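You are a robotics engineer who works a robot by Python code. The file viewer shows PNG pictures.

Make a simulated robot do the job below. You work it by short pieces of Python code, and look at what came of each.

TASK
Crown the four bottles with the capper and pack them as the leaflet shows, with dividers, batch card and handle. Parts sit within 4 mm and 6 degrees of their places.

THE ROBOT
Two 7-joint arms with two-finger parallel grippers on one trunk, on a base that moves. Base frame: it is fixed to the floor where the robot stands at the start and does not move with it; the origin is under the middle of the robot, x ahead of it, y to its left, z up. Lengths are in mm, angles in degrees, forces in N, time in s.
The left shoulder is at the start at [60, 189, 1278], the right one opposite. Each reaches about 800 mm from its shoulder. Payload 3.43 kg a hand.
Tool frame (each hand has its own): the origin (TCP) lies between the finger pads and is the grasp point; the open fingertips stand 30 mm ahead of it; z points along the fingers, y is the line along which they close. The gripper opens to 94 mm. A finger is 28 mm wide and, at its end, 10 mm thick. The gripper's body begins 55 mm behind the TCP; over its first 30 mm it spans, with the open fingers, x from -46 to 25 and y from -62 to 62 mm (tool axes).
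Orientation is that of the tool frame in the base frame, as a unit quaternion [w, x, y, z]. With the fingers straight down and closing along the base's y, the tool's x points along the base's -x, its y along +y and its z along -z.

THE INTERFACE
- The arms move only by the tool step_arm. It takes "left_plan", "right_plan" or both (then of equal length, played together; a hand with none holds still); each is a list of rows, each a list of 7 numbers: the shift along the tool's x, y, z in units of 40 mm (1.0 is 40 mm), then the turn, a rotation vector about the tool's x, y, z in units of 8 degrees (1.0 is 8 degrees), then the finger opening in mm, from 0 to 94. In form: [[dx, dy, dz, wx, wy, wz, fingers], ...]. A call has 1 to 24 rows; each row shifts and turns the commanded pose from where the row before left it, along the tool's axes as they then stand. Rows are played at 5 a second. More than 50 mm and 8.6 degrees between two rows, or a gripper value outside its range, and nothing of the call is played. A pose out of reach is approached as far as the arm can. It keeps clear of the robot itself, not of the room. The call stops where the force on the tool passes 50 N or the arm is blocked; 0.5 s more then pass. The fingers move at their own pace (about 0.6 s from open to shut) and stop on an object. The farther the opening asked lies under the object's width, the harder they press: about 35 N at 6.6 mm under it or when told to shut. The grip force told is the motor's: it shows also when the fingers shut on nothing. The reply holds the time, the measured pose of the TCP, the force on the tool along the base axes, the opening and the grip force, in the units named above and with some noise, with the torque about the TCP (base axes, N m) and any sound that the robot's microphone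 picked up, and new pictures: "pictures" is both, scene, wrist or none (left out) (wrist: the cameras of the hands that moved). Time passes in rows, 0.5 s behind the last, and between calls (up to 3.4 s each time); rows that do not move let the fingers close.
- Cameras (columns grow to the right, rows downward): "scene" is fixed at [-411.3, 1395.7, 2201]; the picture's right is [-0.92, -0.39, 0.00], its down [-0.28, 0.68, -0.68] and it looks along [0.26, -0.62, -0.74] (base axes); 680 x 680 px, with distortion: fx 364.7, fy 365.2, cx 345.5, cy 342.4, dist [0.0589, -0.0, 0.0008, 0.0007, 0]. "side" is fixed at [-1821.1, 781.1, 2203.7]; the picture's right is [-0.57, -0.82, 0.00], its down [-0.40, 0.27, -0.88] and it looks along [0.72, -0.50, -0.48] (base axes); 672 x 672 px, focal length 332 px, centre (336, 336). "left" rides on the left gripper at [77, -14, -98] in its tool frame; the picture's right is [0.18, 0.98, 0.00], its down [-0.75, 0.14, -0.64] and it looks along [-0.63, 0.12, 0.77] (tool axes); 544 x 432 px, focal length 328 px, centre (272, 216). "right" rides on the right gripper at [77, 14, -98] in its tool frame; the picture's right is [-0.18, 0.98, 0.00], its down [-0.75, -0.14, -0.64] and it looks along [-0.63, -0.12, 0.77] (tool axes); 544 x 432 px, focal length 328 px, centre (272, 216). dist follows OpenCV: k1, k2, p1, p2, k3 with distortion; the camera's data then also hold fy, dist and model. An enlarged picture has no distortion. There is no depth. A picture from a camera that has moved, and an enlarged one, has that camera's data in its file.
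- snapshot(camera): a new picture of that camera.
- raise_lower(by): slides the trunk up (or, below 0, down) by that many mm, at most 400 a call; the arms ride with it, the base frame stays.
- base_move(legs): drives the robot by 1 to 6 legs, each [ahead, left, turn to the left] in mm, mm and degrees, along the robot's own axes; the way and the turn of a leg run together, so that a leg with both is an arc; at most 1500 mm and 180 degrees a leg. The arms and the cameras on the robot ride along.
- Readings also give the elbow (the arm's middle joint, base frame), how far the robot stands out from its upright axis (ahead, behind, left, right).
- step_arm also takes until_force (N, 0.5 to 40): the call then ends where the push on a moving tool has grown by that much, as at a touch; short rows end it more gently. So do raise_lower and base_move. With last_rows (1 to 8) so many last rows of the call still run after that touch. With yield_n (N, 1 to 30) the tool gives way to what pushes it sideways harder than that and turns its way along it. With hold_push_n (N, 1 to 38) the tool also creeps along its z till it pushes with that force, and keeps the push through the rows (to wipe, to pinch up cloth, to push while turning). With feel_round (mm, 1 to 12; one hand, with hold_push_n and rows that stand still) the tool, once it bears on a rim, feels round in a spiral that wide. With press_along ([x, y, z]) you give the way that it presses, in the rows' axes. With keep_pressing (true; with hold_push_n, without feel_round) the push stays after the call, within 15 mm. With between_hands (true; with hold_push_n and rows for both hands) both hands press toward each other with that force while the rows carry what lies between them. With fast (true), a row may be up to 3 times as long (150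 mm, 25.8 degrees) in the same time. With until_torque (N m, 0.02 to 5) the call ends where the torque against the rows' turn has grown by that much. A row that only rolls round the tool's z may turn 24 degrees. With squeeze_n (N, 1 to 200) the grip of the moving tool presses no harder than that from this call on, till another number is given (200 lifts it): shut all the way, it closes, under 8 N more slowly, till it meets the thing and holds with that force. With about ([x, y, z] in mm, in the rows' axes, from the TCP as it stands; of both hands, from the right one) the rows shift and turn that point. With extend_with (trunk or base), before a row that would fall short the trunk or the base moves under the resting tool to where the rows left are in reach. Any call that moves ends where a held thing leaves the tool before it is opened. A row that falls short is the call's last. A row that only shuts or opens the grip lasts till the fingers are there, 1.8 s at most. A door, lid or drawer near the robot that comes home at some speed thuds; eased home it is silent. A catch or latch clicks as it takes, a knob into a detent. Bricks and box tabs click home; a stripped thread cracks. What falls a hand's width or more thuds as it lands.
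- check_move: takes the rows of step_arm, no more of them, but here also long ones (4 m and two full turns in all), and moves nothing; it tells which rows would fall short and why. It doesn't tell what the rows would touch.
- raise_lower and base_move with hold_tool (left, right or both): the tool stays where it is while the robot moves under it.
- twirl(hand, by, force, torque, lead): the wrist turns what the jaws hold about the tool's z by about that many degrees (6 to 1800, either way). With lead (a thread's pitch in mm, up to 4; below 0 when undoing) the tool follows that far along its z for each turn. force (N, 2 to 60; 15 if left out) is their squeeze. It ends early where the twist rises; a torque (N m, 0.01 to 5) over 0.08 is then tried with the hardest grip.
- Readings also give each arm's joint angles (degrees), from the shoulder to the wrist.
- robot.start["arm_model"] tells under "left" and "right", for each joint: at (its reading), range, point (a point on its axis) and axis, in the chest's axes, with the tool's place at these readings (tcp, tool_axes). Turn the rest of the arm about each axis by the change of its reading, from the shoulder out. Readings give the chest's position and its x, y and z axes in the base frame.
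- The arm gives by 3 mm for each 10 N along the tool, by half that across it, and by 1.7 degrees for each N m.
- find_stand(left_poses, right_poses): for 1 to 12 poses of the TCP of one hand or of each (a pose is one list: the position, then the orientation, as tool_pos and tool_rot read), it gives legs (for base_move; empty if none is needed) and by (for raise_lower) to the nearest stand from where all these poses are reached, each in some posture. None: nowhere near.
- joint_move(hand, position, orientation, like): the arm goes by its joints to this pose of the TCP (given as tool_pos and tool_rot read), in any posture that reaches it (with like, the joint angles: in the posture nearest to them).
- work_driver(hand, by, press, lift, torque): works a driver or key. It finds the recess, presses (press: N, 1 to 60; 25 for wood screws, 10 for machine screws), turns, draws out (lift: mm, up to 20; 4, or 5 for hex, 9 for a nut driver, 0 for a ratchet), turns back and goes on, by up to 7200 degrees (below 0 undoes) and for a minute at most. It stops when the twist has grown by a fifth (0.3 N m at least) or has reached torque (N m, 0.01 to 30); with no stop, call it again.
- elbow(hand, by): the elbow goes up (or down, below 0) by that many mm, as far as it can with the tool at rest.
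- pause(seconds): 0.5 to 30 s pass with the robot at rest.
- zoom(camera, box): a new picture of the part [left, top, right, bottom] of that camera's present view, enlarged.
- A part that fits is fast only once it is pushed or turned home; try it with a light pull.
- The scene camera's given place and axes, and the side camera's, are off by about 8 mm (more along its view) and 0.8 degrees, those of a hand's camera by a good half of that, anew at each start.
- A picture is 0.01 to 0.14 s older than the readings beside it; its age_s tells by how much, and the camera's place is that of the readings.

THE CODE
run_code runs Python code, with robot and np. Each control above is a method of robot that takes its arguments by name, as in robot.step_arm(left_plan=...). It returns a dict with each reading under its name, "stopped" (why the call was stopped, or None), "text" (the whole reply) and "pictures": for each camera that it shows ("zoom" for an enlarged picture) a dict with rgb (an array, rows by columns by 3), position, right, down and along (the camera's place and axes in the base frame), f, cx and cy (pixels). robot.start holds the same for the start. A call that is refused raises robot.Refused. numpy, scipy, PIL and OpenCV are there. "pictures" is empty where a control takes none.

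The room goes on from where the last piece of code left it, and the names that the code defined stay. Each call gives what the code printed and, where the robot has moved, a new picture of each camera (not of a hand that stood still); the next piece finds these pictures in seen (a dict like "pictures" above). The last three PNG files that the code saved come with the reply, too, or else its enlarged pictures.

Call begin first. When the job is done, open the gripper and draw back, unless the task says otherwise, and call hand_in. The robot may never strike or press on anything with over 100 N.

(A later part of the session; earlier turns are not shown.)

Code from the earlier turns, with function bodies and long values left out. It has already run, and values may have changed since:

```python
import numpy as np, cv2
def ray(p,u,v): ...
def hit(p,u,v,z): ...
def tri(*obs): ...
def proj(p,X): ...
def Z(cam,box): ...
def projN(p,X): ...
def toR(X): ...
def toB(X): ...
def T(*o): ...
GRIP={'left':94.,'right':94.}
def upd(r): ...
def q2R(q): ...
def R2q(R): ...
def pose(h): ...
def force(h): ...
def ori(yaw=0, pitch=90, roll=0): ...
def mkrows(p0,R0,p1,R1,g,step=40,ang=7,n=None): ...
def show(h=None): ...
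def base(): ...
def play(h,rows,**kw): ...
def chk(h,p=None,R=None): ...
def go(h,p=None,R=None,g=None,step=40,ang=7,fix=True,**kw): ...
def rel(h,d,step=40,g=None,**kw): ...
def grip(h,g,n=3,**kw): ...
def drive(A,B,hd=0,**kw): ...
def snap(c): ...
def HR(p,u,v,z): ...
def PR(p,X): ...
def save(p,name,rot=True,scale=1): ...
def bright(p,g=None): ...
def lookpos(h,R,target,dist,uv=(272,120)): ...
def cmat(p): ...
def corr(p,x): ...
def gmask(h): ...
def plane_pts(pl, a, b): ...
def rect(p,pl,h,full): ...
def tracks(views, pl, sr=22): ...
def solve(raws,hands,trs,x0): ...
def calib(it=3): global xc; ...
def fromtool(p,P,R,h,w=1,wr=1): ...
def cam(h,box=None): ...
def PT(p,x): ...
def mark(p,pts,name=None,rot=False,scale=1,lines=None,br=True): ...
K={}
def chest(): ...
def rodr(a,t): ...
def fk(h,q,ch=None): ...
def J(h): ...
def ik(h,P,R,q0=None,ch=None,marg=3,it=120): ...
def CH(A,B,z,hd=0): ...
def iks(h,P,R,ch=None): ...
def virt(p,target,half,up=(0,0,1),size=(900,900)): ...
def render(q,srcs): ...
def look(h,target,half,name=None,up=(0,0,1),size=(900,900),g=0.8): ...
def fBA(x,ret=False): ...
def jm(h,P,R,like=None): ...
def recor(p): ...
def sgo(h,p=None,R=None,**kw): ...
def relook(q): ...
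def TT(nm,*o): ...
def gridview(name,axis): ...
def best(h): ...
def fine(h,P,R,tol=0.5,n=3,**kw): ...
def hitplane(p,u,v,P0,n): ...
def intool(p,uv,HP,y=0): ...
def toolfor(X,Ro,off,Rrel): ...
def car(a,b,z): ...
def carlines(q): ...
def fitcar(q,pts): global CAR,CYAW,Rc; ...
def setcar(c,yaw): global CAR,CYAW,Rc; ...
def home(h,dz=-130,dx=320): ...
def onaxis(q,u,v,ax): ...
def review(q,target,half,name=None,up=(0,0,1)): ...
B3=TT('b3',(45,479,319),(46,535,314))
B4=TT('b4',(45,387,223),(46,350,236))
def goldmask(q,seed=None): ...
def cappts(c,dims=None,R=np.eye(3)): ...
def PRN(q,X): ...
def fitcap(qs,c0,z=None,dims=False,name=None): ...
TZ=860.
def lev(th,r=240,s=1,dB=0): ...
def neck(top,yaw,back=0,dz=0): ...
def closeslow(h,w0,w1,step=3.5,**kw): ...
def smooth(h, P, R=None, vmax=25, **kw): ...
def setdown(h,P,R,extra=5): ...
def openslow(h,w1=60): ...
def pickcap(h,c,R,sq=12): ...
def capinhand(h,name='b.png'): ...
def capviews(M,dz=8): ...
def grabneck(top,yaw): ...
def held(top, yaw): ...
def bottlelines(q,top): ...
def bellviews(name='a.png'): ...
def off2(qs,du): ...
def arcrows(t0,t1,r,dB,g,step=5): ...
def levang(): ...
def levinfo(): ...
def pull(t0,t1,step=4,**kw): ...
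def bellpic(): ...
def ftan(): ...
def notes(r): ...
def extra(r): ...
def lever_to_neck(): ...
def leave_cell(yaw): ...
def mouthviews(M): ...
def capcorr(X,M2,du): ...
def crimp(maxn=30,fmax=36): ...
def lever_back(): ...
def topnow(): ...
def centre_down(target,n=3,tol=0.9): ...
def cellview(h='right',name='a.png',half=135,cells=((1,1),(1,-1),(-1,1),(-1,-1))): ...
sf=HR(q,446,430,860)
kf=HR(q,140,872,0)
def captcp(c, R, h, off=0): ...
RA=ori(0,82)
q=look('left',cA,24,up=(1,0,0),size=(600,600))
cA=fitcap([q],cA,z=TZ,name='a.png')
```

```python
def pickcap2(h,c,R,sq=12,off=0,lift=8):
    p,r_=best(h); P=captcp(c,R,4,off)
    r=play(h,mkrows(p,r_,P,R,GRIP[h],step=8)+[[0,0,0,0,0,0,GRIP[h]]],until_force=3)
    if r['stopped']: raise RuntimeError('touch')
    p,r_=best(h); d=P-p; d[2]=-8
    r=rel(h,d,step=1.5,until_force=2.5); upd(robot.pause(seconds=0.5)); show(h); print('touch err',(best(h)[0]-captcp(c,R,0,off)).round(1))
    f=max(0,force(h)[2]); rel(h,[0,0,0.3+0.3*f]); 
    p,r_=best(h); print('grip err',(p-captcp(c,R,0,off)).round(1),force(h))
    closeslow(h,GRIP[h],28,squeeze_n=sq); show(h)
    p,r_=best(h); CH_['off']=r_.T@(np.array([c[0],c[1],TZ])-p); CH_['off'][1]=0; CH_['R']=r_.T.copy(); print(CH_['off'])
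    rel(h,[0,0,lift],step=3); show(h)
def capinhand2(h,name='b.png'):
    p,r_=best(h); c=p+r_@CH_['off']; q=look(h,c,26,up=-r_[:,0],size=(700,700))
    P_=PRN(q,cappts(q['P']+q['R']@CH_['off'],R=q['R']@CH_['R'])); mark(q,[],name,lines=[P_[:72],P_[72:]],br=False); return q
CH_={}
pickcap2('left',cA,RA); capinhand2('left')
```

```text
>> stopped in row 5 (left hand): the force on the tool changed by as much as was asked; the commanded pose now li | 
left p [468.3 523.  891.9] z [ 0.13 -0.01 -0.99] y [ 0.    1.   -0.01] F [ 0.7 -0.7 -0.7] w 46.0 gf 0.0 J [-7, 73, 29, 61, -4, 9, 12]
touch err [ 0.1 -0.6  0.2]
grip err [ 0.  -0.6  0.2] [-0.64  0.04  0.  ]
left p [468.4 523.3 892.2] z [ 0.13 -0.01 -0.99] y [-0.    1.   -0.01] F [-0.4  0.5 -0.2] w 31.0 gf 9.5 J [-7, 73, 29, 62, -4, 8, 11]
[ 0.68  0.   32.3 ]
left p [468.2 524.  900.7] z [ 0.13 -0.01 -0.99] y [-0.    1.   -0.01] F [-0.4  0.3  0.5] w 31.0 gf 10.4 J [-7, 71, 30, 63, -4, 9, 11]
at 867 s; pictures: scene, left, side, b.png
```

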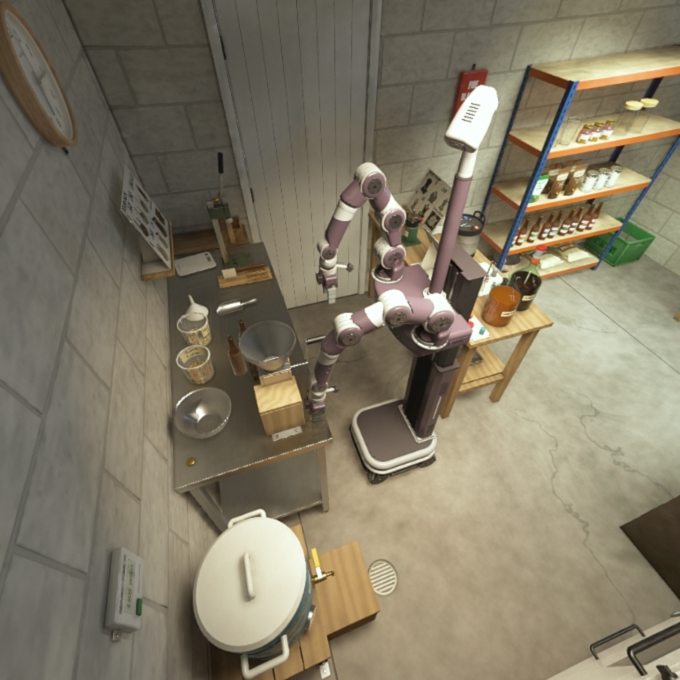

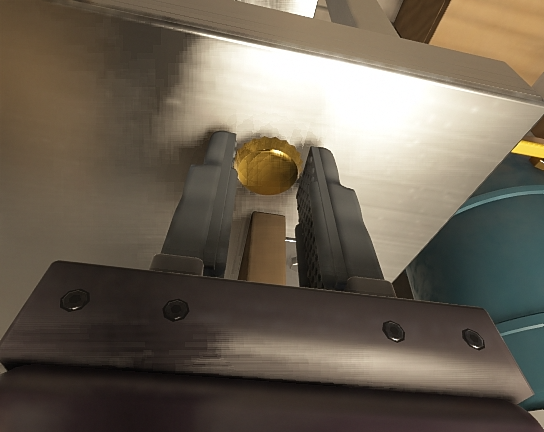

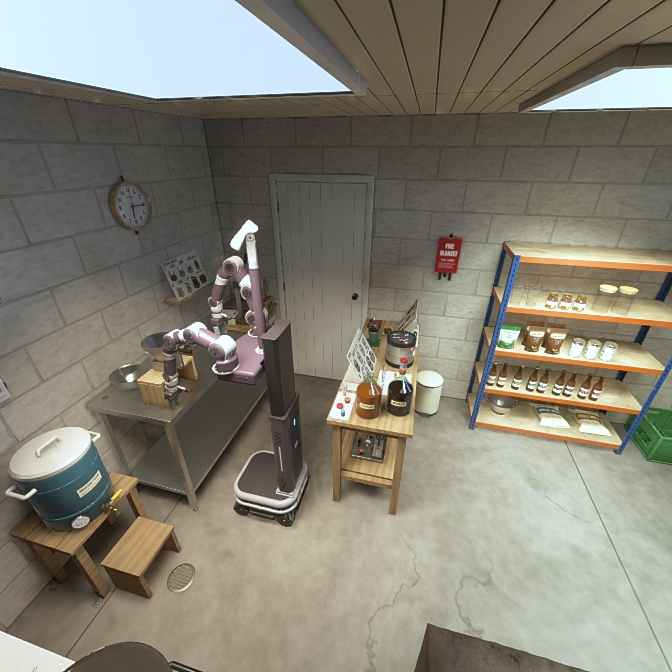

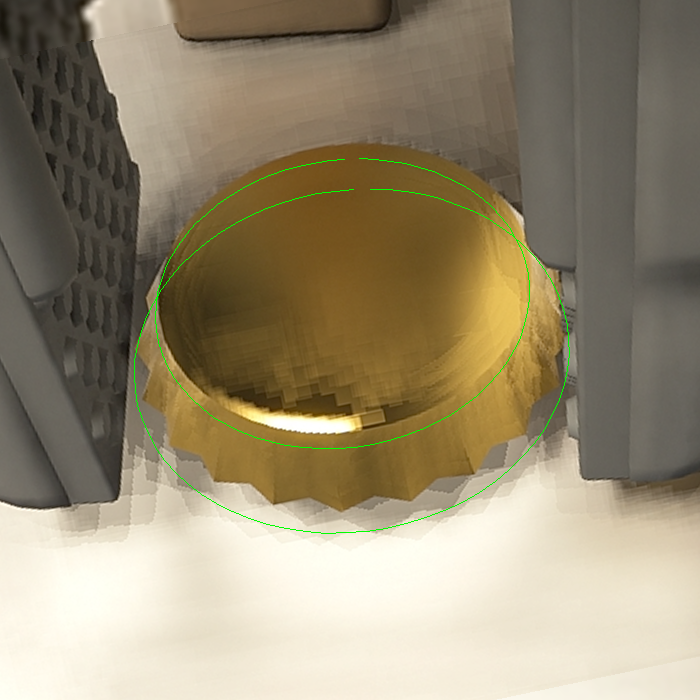

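```python
c2=np.array([460,588,860.])
smooth('left',captcp(c2,RA,6),RA,vmax=12)
r=rel('left',[0,0,-9],step=1.5,until_force=2); show('left')
openslow('left',46); rel('left',[0,0,22],step=6)
R0=ori(0,90); sgo('left',captcp(c2,R0,22),R0,step=8,until_force=2.5)
q=look('left',c2,24,up=(1,0,0),size=(600,600)); c2=fitcap([q],c2,z=TZ,name='a.png')
```

```text
>> stopped in row 5 (left hand): the force on the tool changed by as much as was asked; the commanded pose now li | 
left p [457.6 587.1 890.7] z [ 0.14  0.   -0.99] y [0.01 1.   0.  ] F [ 1.7 -0.2  0.5] w 31.0 gf 10.0 J [2, 71, 31, 65, 0, 5, -2]
cap [460.81 586.74 860.  ] None rms 0.27
at 875 s; pictures: scene, left, side, a.png
```

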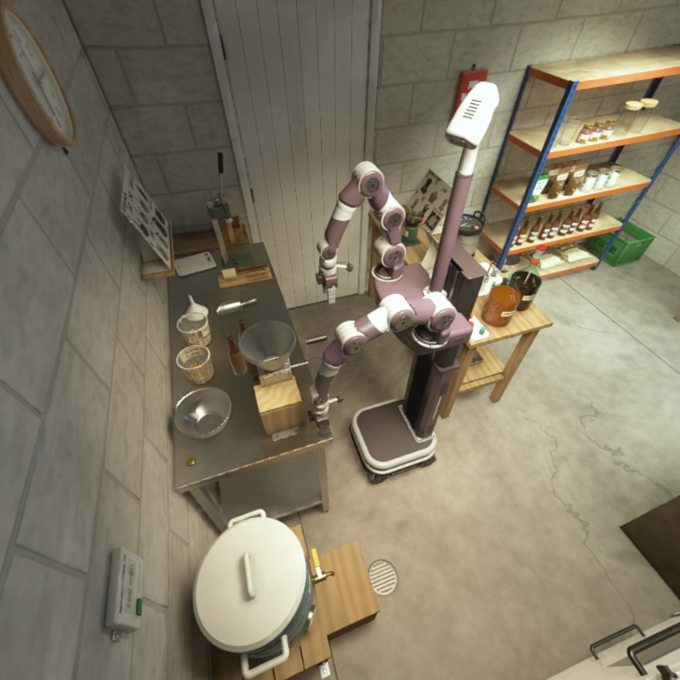

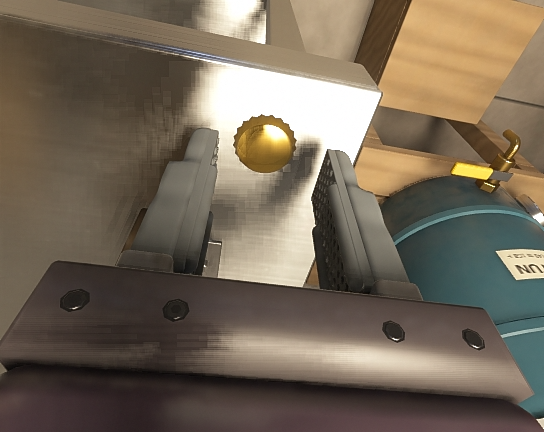

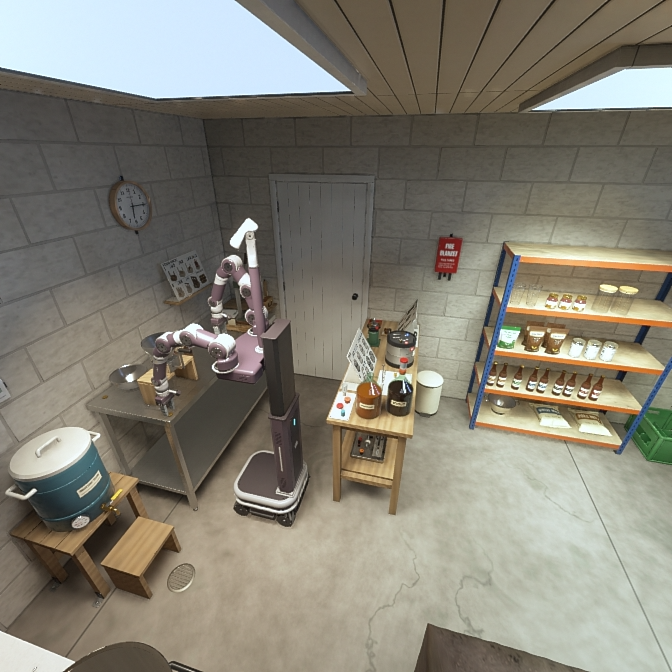

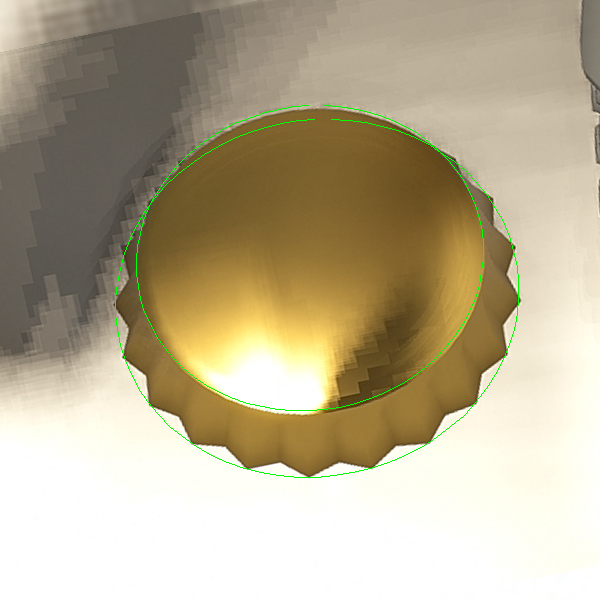

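```python
pickcap2('left',c2,R0,lift=25); capinhand2('left')
```

```text
>> stopped in row 6 (left hand): the force on the tool changed by as much as was asked; the commanded pose now li | 
left p [462.1 588.  890. ] z [-0.   -0.01 -1.  ] y [ 0.    1.   -0.01] F [ 0.7 -0.5  0.7] w 46.3 gf 0.0 J [2, 78, 24, 58, 1, 19, -3]
touch err [0.5 0.4 0.2]
grip err [0.4 0.4 0.2] [0.55 0.31 0.4 ]
left p [462.4 588.  890.3] z [-0.01 -0.01 -1.  ] y [ 0.    1.   -0.01] F [-0.2  0.1  0.5] w 31.4 gf 10.7 J [2, 78, 24, 58, 1, 20, -3]
[ 0.98  0.   30.54]
left p [460.6 586.4 915.4] z [-0.01 -0.01 -1.  ] y [ 0.    1.   -0.01] F [ 0.9  1.2 -0.6] w 31.4 gf 10.8 J [2, 73, 25, 62, 1, 20, -3]
at 883 s; pictures: scene, left, side, b.png
```

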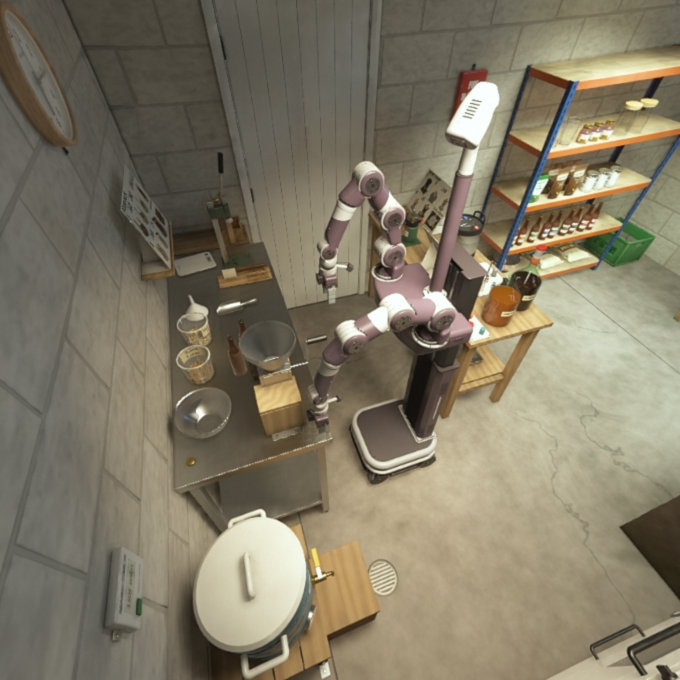

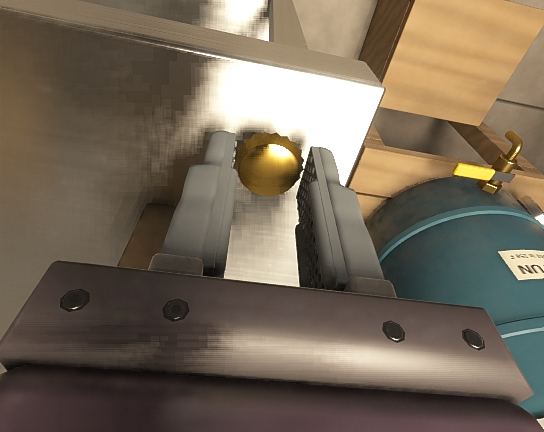

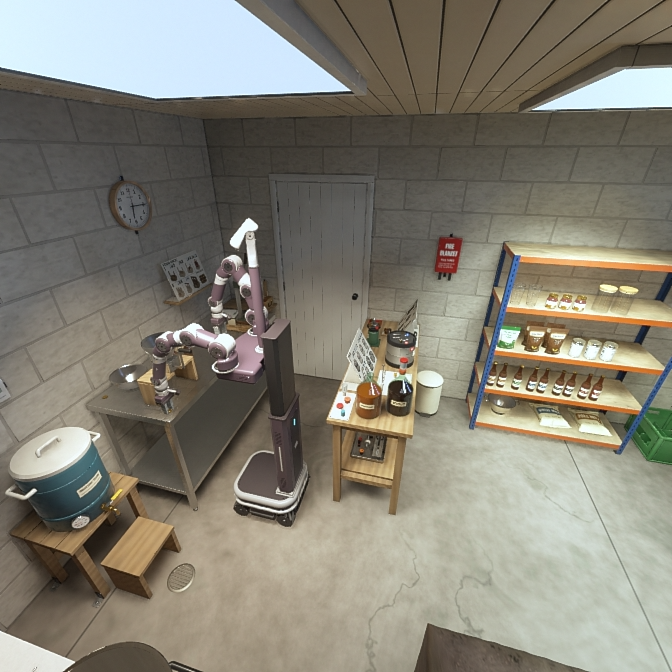

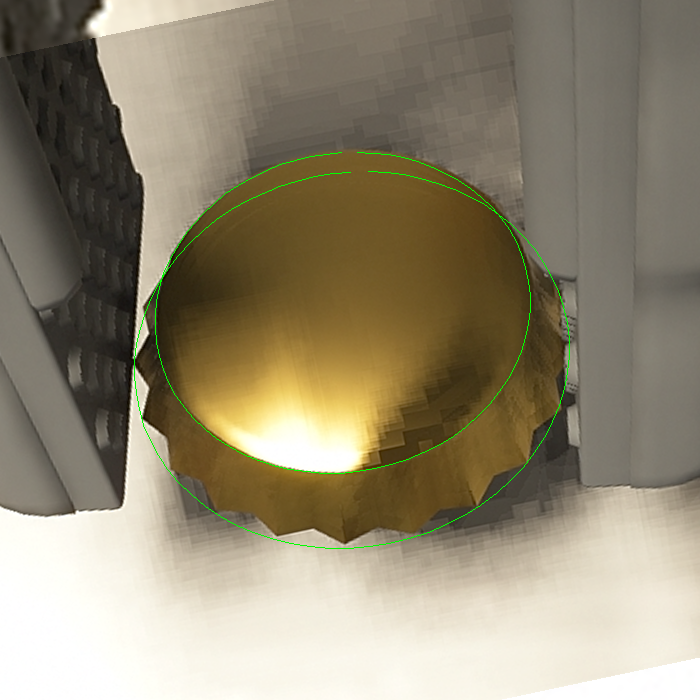

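```python
smooth('left',[400,585,1000],R0); smooth('left',[297,578,1240],R0); show('left')
drive(-30,-60); drive(125,-60)
show()
sgo('right',[470,-160,1200],ori(15,55),fix=False); show('right')
sgo('right',[520,-60,1120],ori(25,12),fix=False,g=60); show('right')
qs=[look('right',B3+[0,0,-30],90,size=(700,700)),look('left',B3+[0,0,-30],90,size=(700,700))]
save(np.hstack([mark(q,[PR(q,B3),PR(q,B4)],lines=bottlelines(q,B3),br=False) for q in qs]),'a.png',False)
```

```text
left p [ 297.9  579.1 1240.3] z [ 0.  0. -1.] y [-0.  1.  0.] F [ 0.7 -0.7  0.4] w 31.4 gf 10.6 J [1, -2, 27, 124, 0, 30, -1]
base [-29.61 -67.26] -0.20000000000000284 chest z 1374.4 trunk [-948.0, 42.0] t 890.8
base [127.17 -58.12] 0.0 chest z 1375.2 trunk [-948.0, 42.0] t 892.8
left p [ 453.1  134.5 1239.9] z [-0. -0. -1.] y [-0.  1. -0.] F [-1.2 -0.3  0.5] w 31.4 gf 10.9 J [1, -2, 27, 124, 0, 30, -1]
right p [ 450.6 -246.1 1232.3] z [-0. -0. -1.] y [-0.  1. -0.] F [0.3 0.  0.1] w 59.8 gf 0.1 J [0, 7, 15, 132, 0, 26, 0]
right p [ 468.  -160.8 1202. ] z [ 0.56  0.14 -0.82] y [-0.25  0.97 -0.01] F [ 0.8 -0.8  0.2] w 59.8 gf 0.2 J [-19, -12, 50, 132, 7, -25, -2]
right p [ 519.6  -62.4 1119.4] z [ 0.89  0.41 -0.21] y [-0.42  0.91  0.  ] F [-0.  -0.6 -0.3] w 59.8 gf 0.0 J [-34, 27, 81, 86, 9, -92, 2]
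at 897 s; pictures: scene, right, left, side, a.png
```

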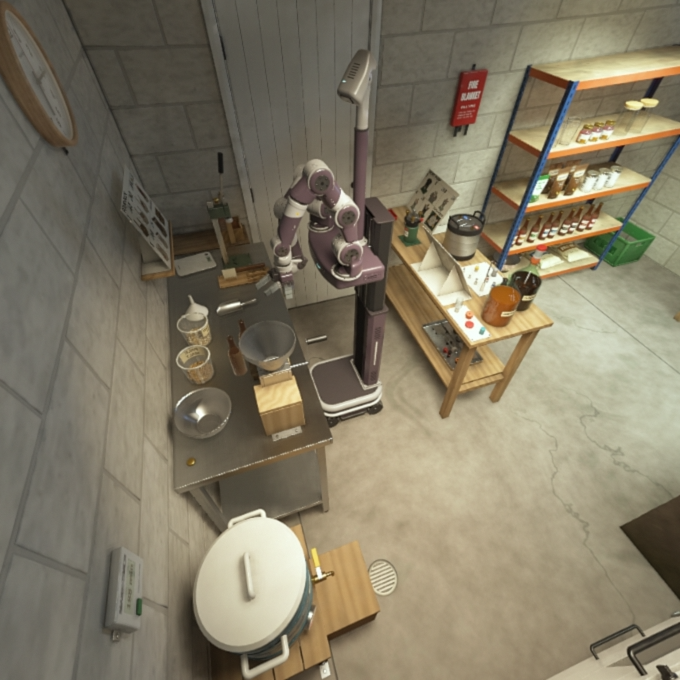

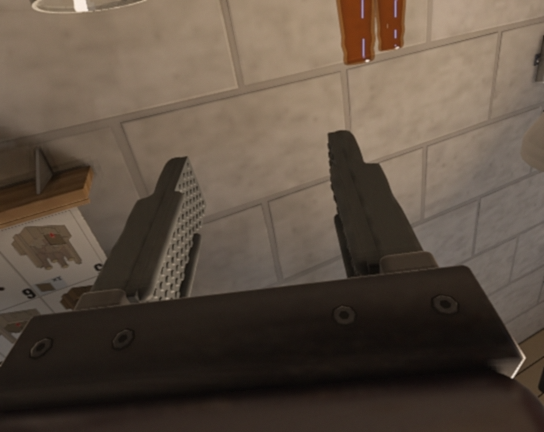

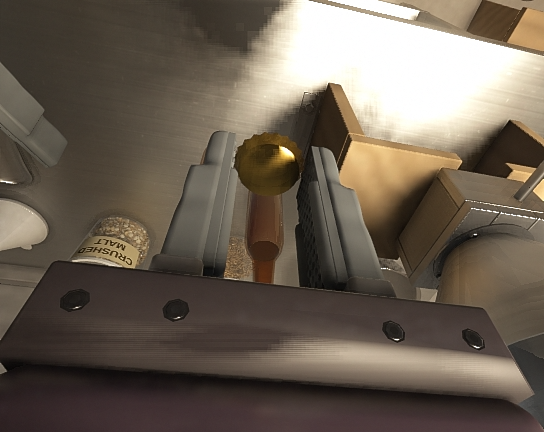

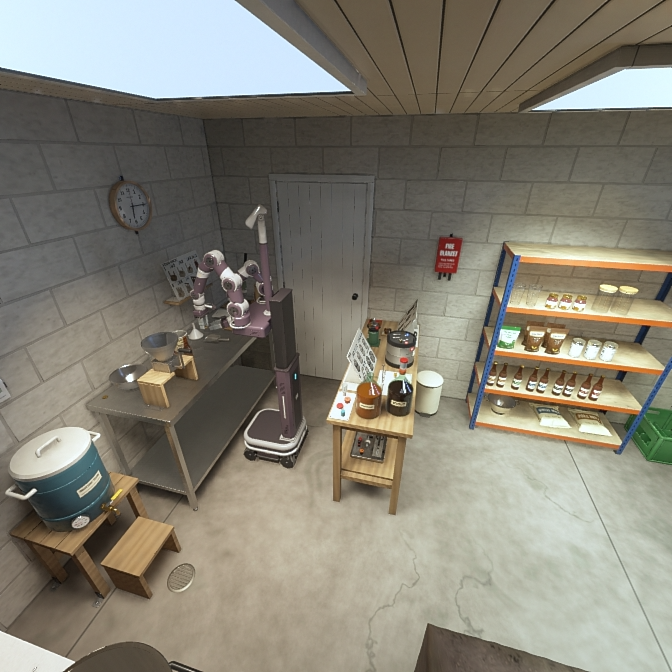

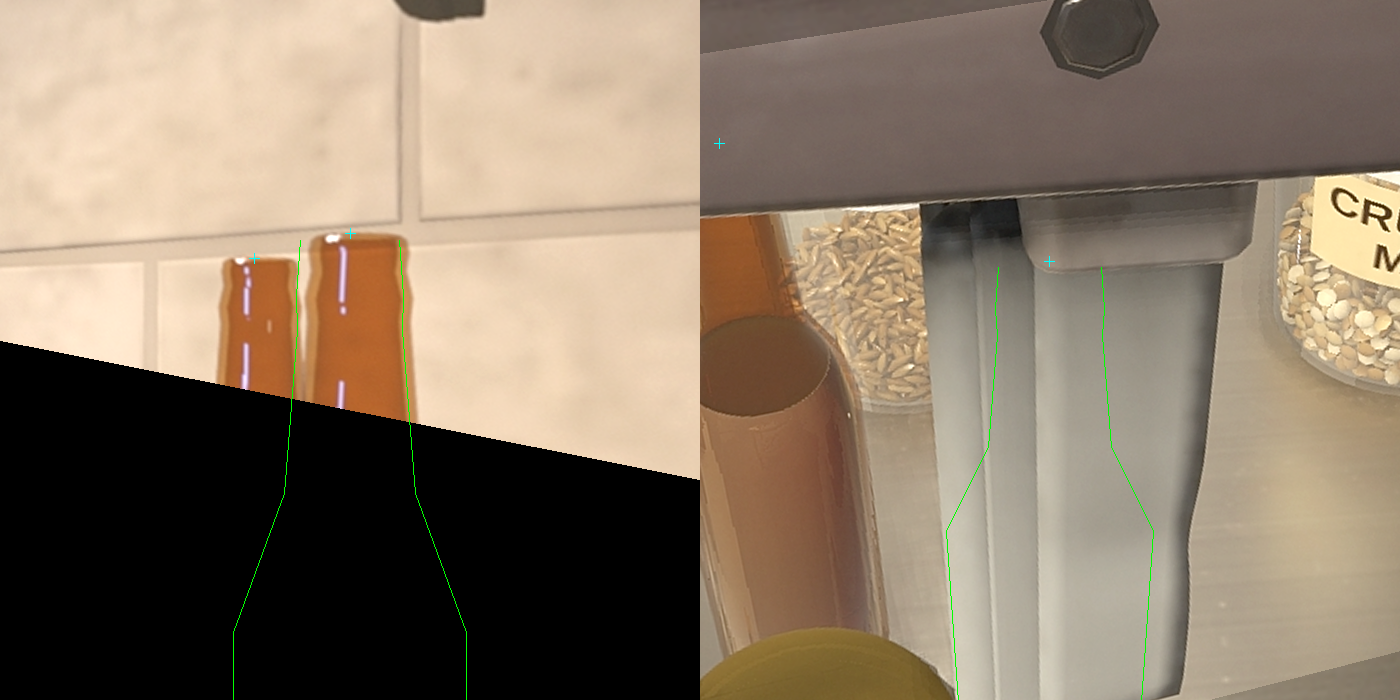

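```python
M=np.array([663.,91.5,1089.3]); YW=28
sgo('right',*neck(M,YW,back=80),step=25)
RC3=ori(0,90)
print(chk('left',M+[0,0,39],RC3)['text'])
smooth('left',M+[-15,0,100],RC3)
show()
qm=mouthviews(M)
```

```text
every row is in reach
left p [ 648.    90.7 1187. ] z [-0. -0. -1.] y [-0.  1. -0.] F [-0.4 -0.   0.1] w 31.4 gf 10.6 J [-5, 41, 10, 87, 0, 43, 5]
right p [ 582.6   47.5 1062.1] z [ 0.86  0.46 -0.2 ] y [-0.47  0.88  0.  ] F [ 1.1  0.1 -0.1] w 59.8 gf 0.0 J [-43, 51, 67, 60, 15, -76, 0]
at 903 s; pictures: scene, right, left, side, b.png
```

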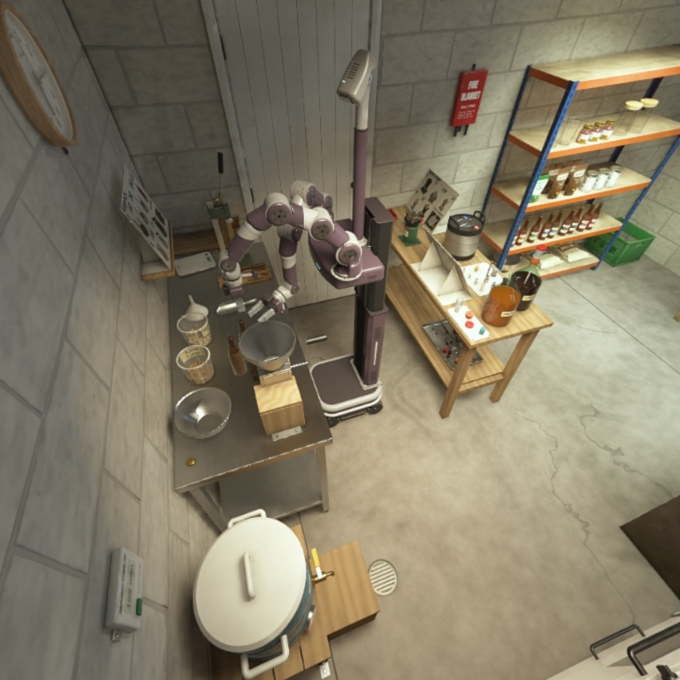

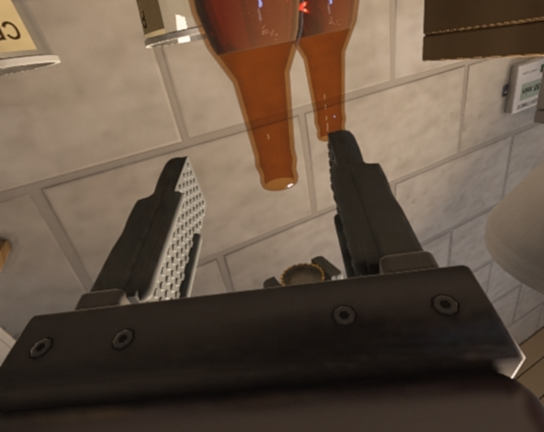

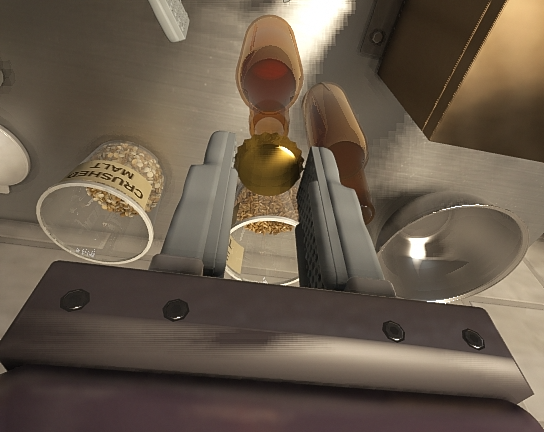

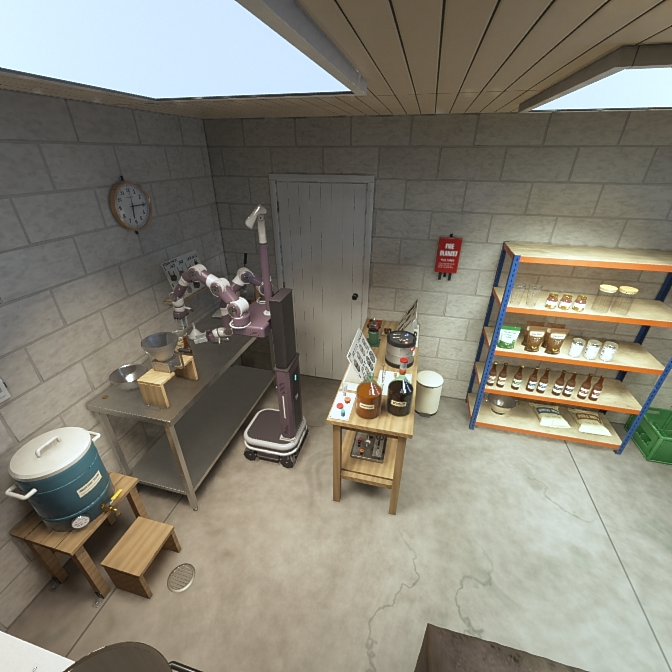

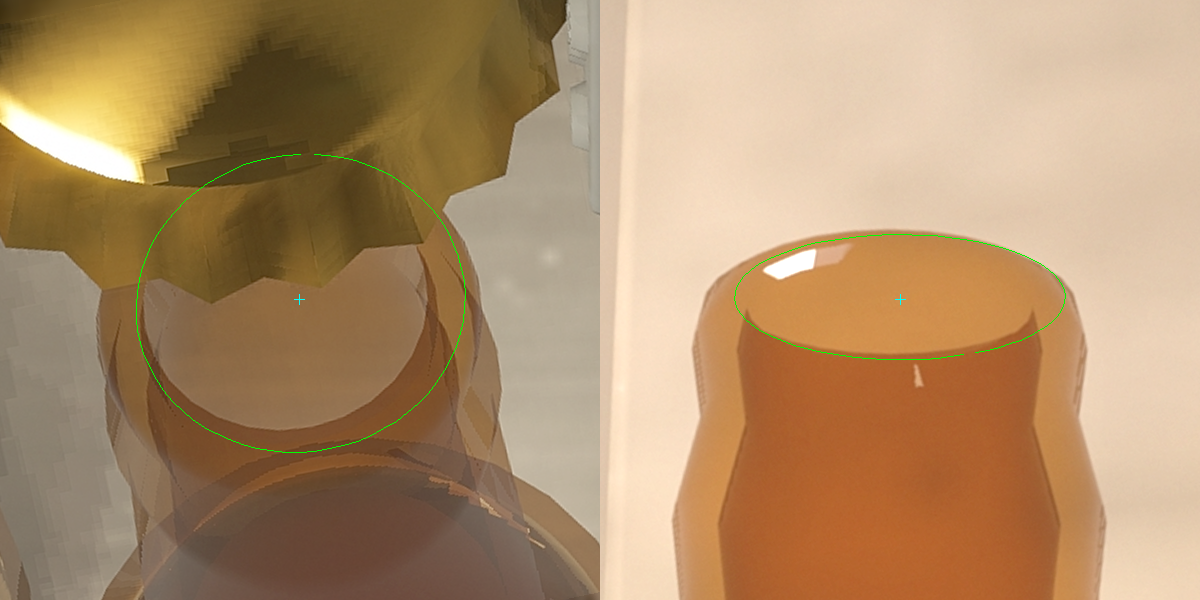

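```python
M2,e=T((qm[0],286,292),(qm[1],288,293)); print(M2,e); M=M2.copy()
sgo('left',M+[0,0,39]+[1,0,0],RC3,step=12,until_force=2); print(best('left')[0]-M)
qa,qb=capviews(M)
```

```text
[ 663.24   92.42 1090.05] [0.05 0.05]
[-0.55 -0.27 39.12]
at 907 s; pictures: scene, left, side, a.png
```

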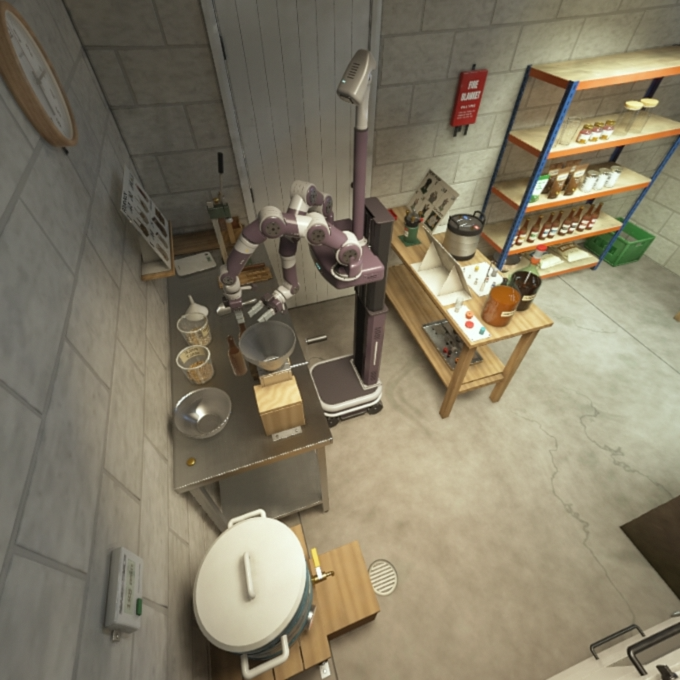

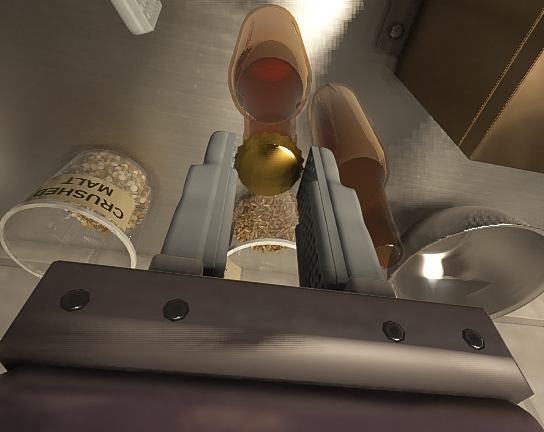

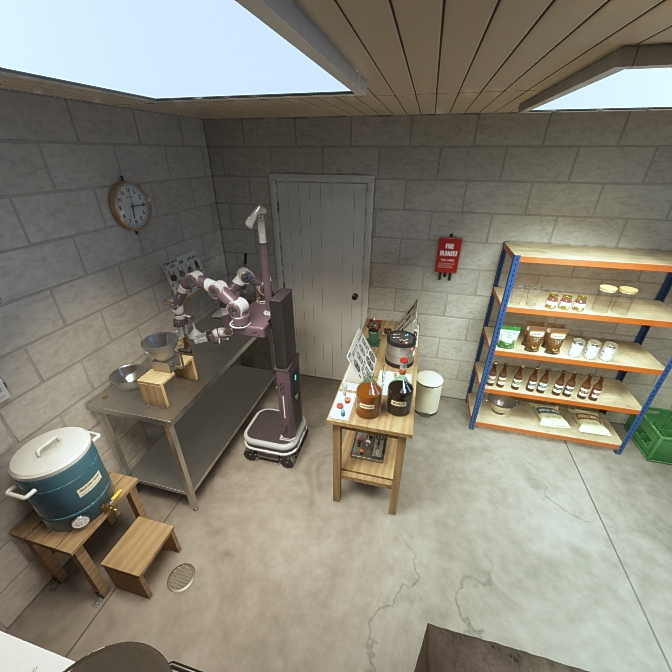

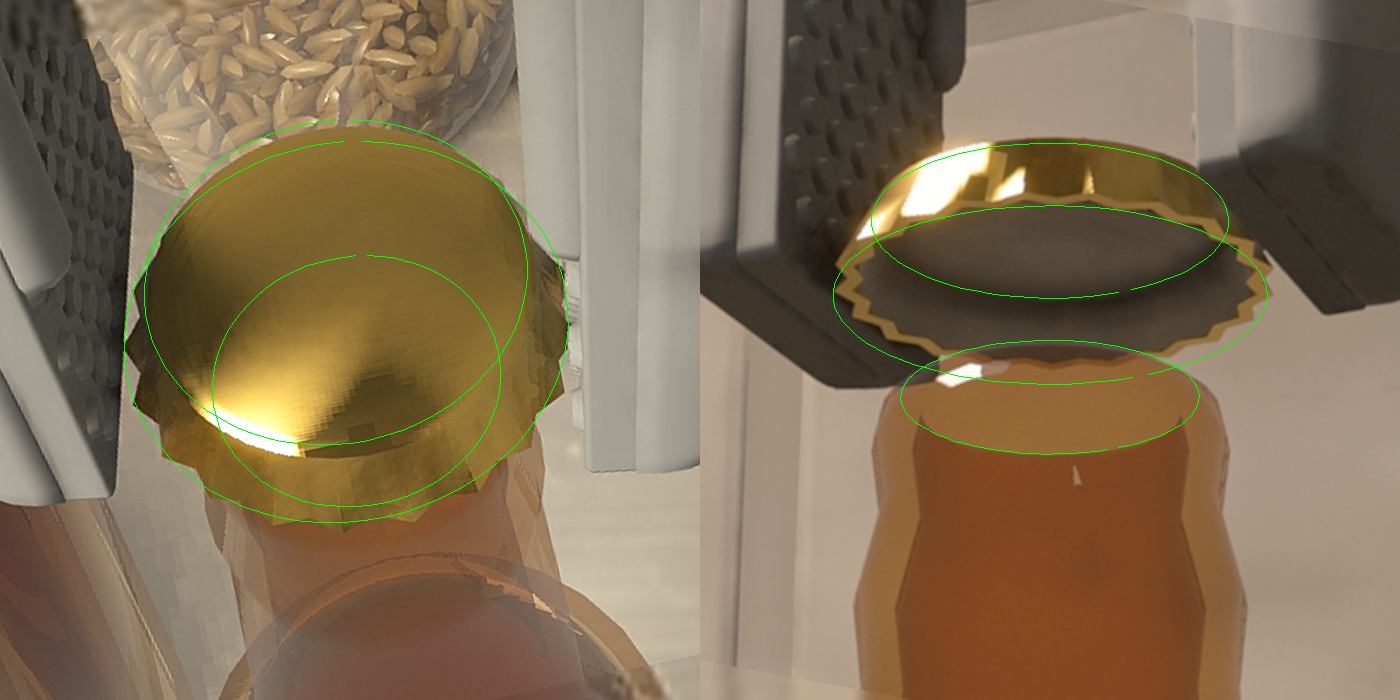

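```python
X,e=T((qa,347,340),(qb,353,283)); print(X-M,e)
d=capcorr(X,M,349-353)
rel('left',d+[0,0,-4]); print(best('left')[0]-M)
qa,qb=capviews(M,4)
```

```text
[-1.75 -0.61  8.58] [0.37 0.37]
shift [1.57 1.01 0.  ]
[ 0.69  0.35 34.16]
at 907 s; pictures: scene, left, side, a.png
```

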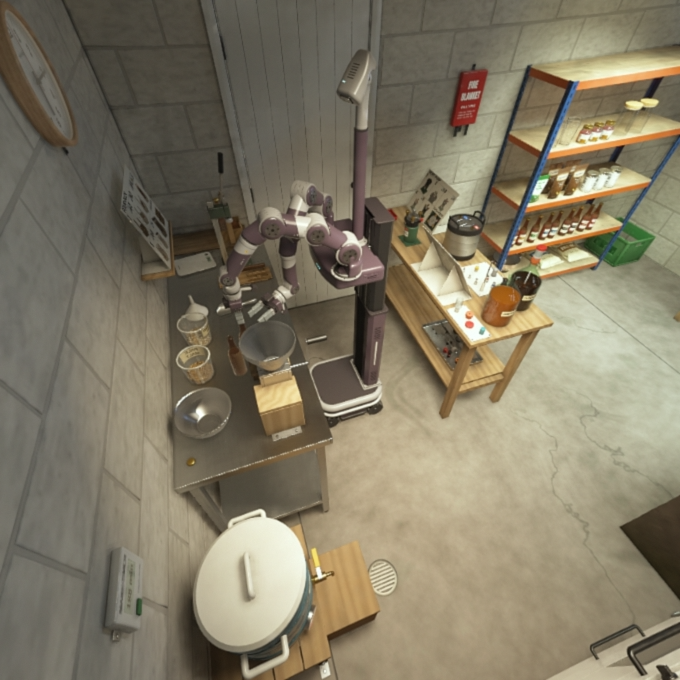

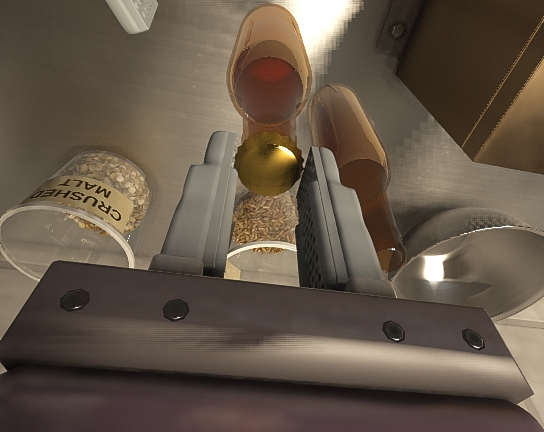

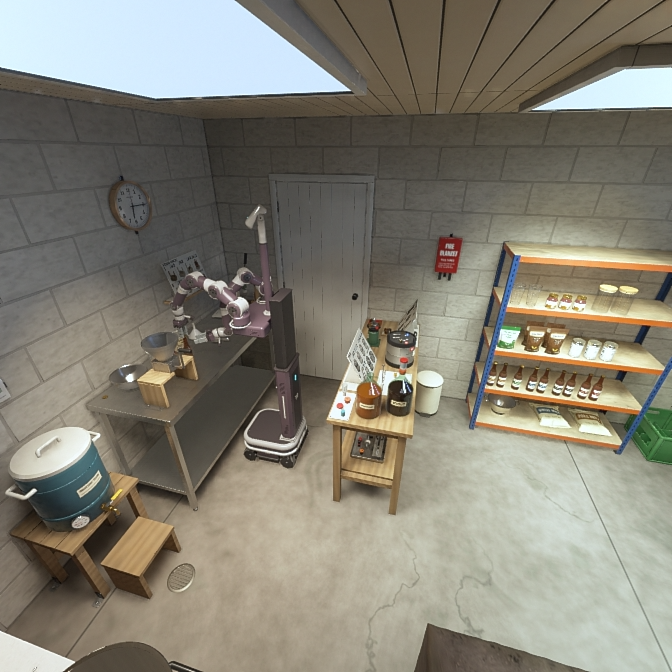

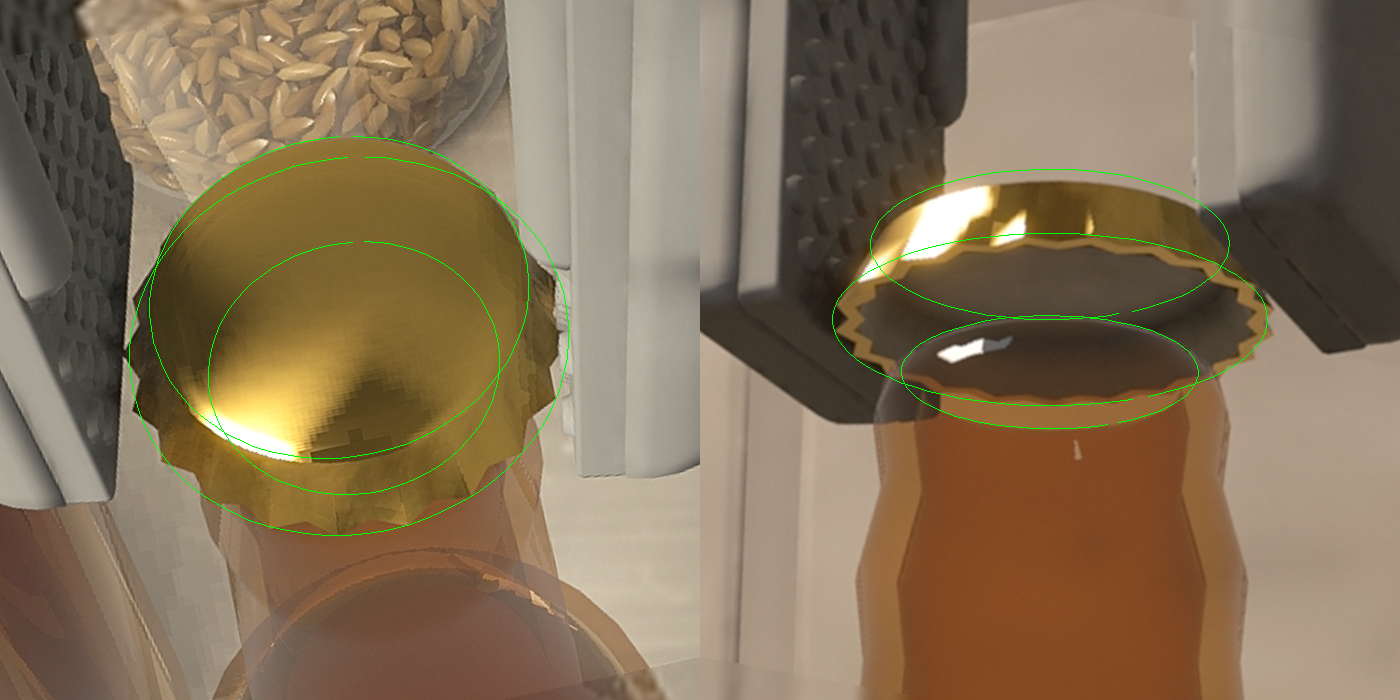

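```python
r=rel('left',[0,0,-10.5],step=1.3,until_force=2); show('left'); print(best('left')[0]-M)
qa,qb=capviews(M,-5)
```

```text
>> stopped in row 9 (left hand): the force on the tool changed by as much as was asked; the commanded pose now li | 
left p [ 665.4   92.4 1114.4] z [ 0.01  0.   -1.  ] y [-0.  1.  0.] F [-1.5  0.8  0.9] w 31.4 gf 10.6 J [-4, 52, 12, 80, 0, 37, 5]
[ 0.66 -0.5  24.27]
at 910 s; pictures: scene, left, side, a.png
```

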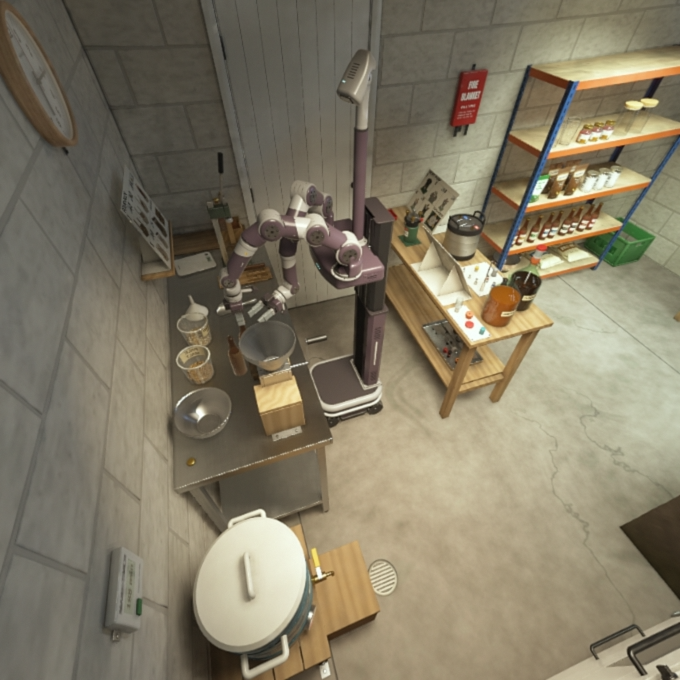

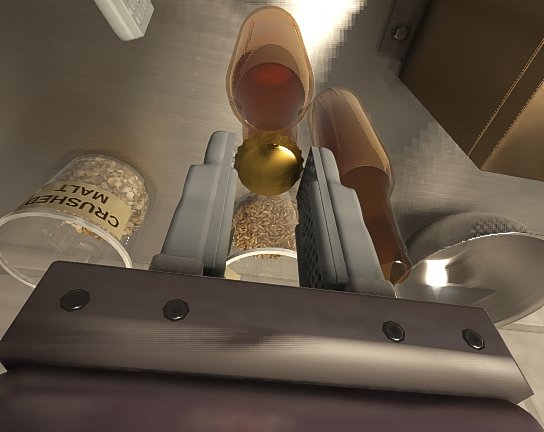

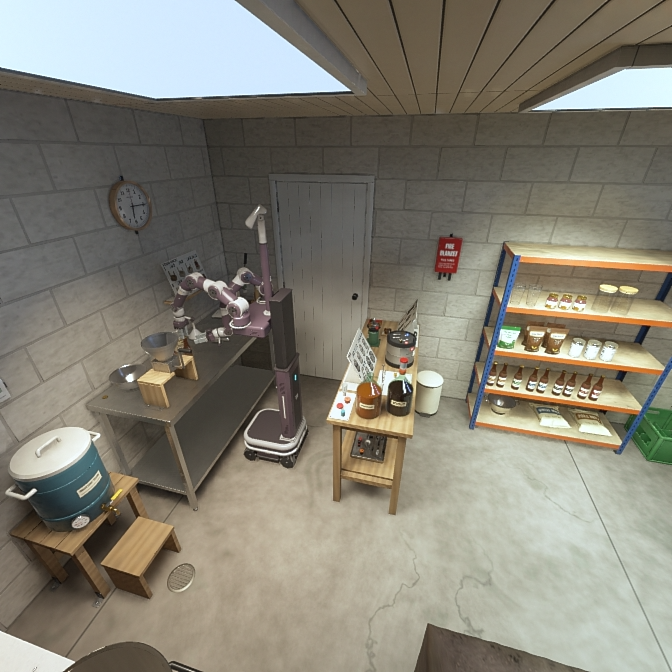

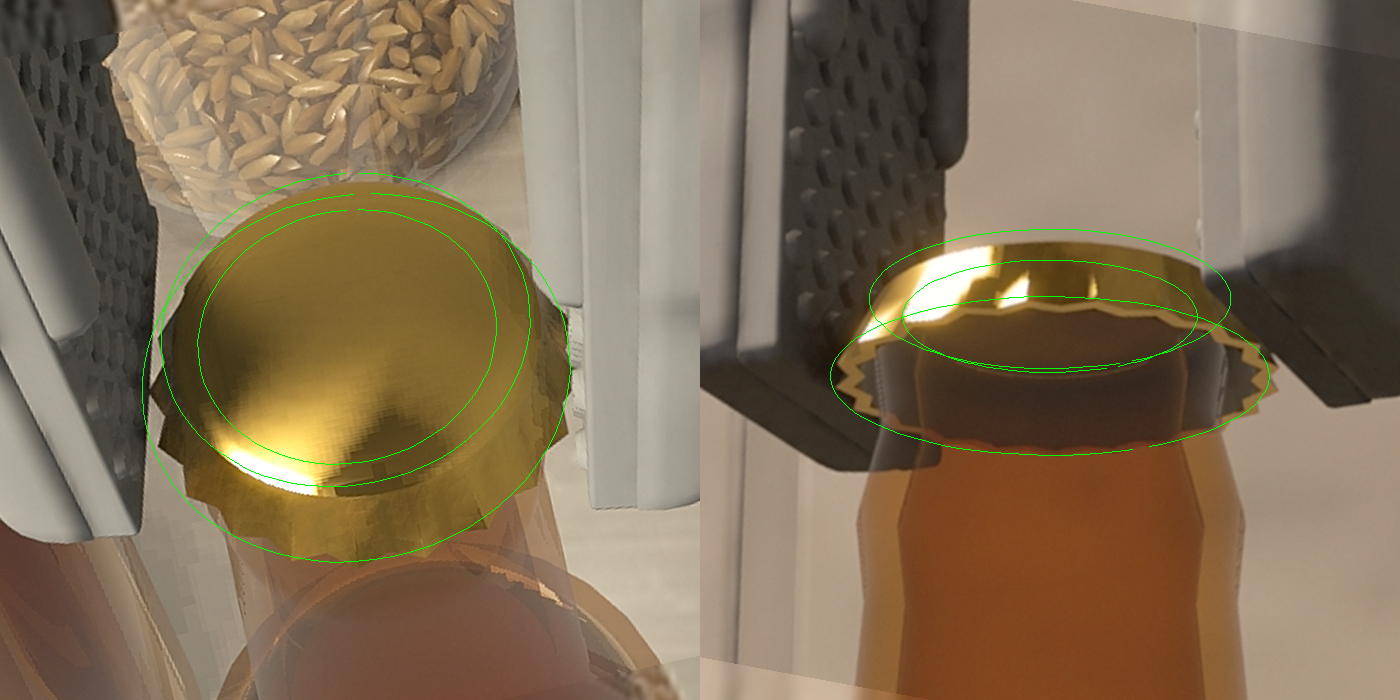

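```python
openslow('left',50); rel('left',[0,0,70],step=12)
qa,qb=capviews(M,-5)
sgo('left',[520,135,1230],ori(0,90),fix=False); home('left')
M[2]=1089.3
OFF,RG=grabneck(M,YW)
p,R=pose('right'); smooth('right',p+[0,0,25],R,vmax=8); 
smooth('right',*held([640,-10,1200],18),vmax=15); show('right')
q=look('right',[640,-10,1200],30,'b.png',size=(600,600))
```

```text
fine err [-0.5  0.8 -0.9] 0.45
right p [ 654.2   87.  1063.2] z [ 0.86  0.46 -0.21] y [-0.47  0.88 -0.  ] F [-1.6 -0.1  0.3] w 29.2 gf 34.3 J [-40, 60, 54, 50, 13, -63, -4]
top in tool [-28.72   0.6    5.28]
right p [ 629.7  -14.4 1173.1] z [ 0.93  0.3  -0.21] y [-0.31  0.95 -0.  ] F [ 0.7  0.9 -4.8] w 29.2 gf 34.8 J [-35, 25, 67, 78, 17, -70, -3]
at 927 s; pictures: scene, right, left, side, a.png, b.png
```

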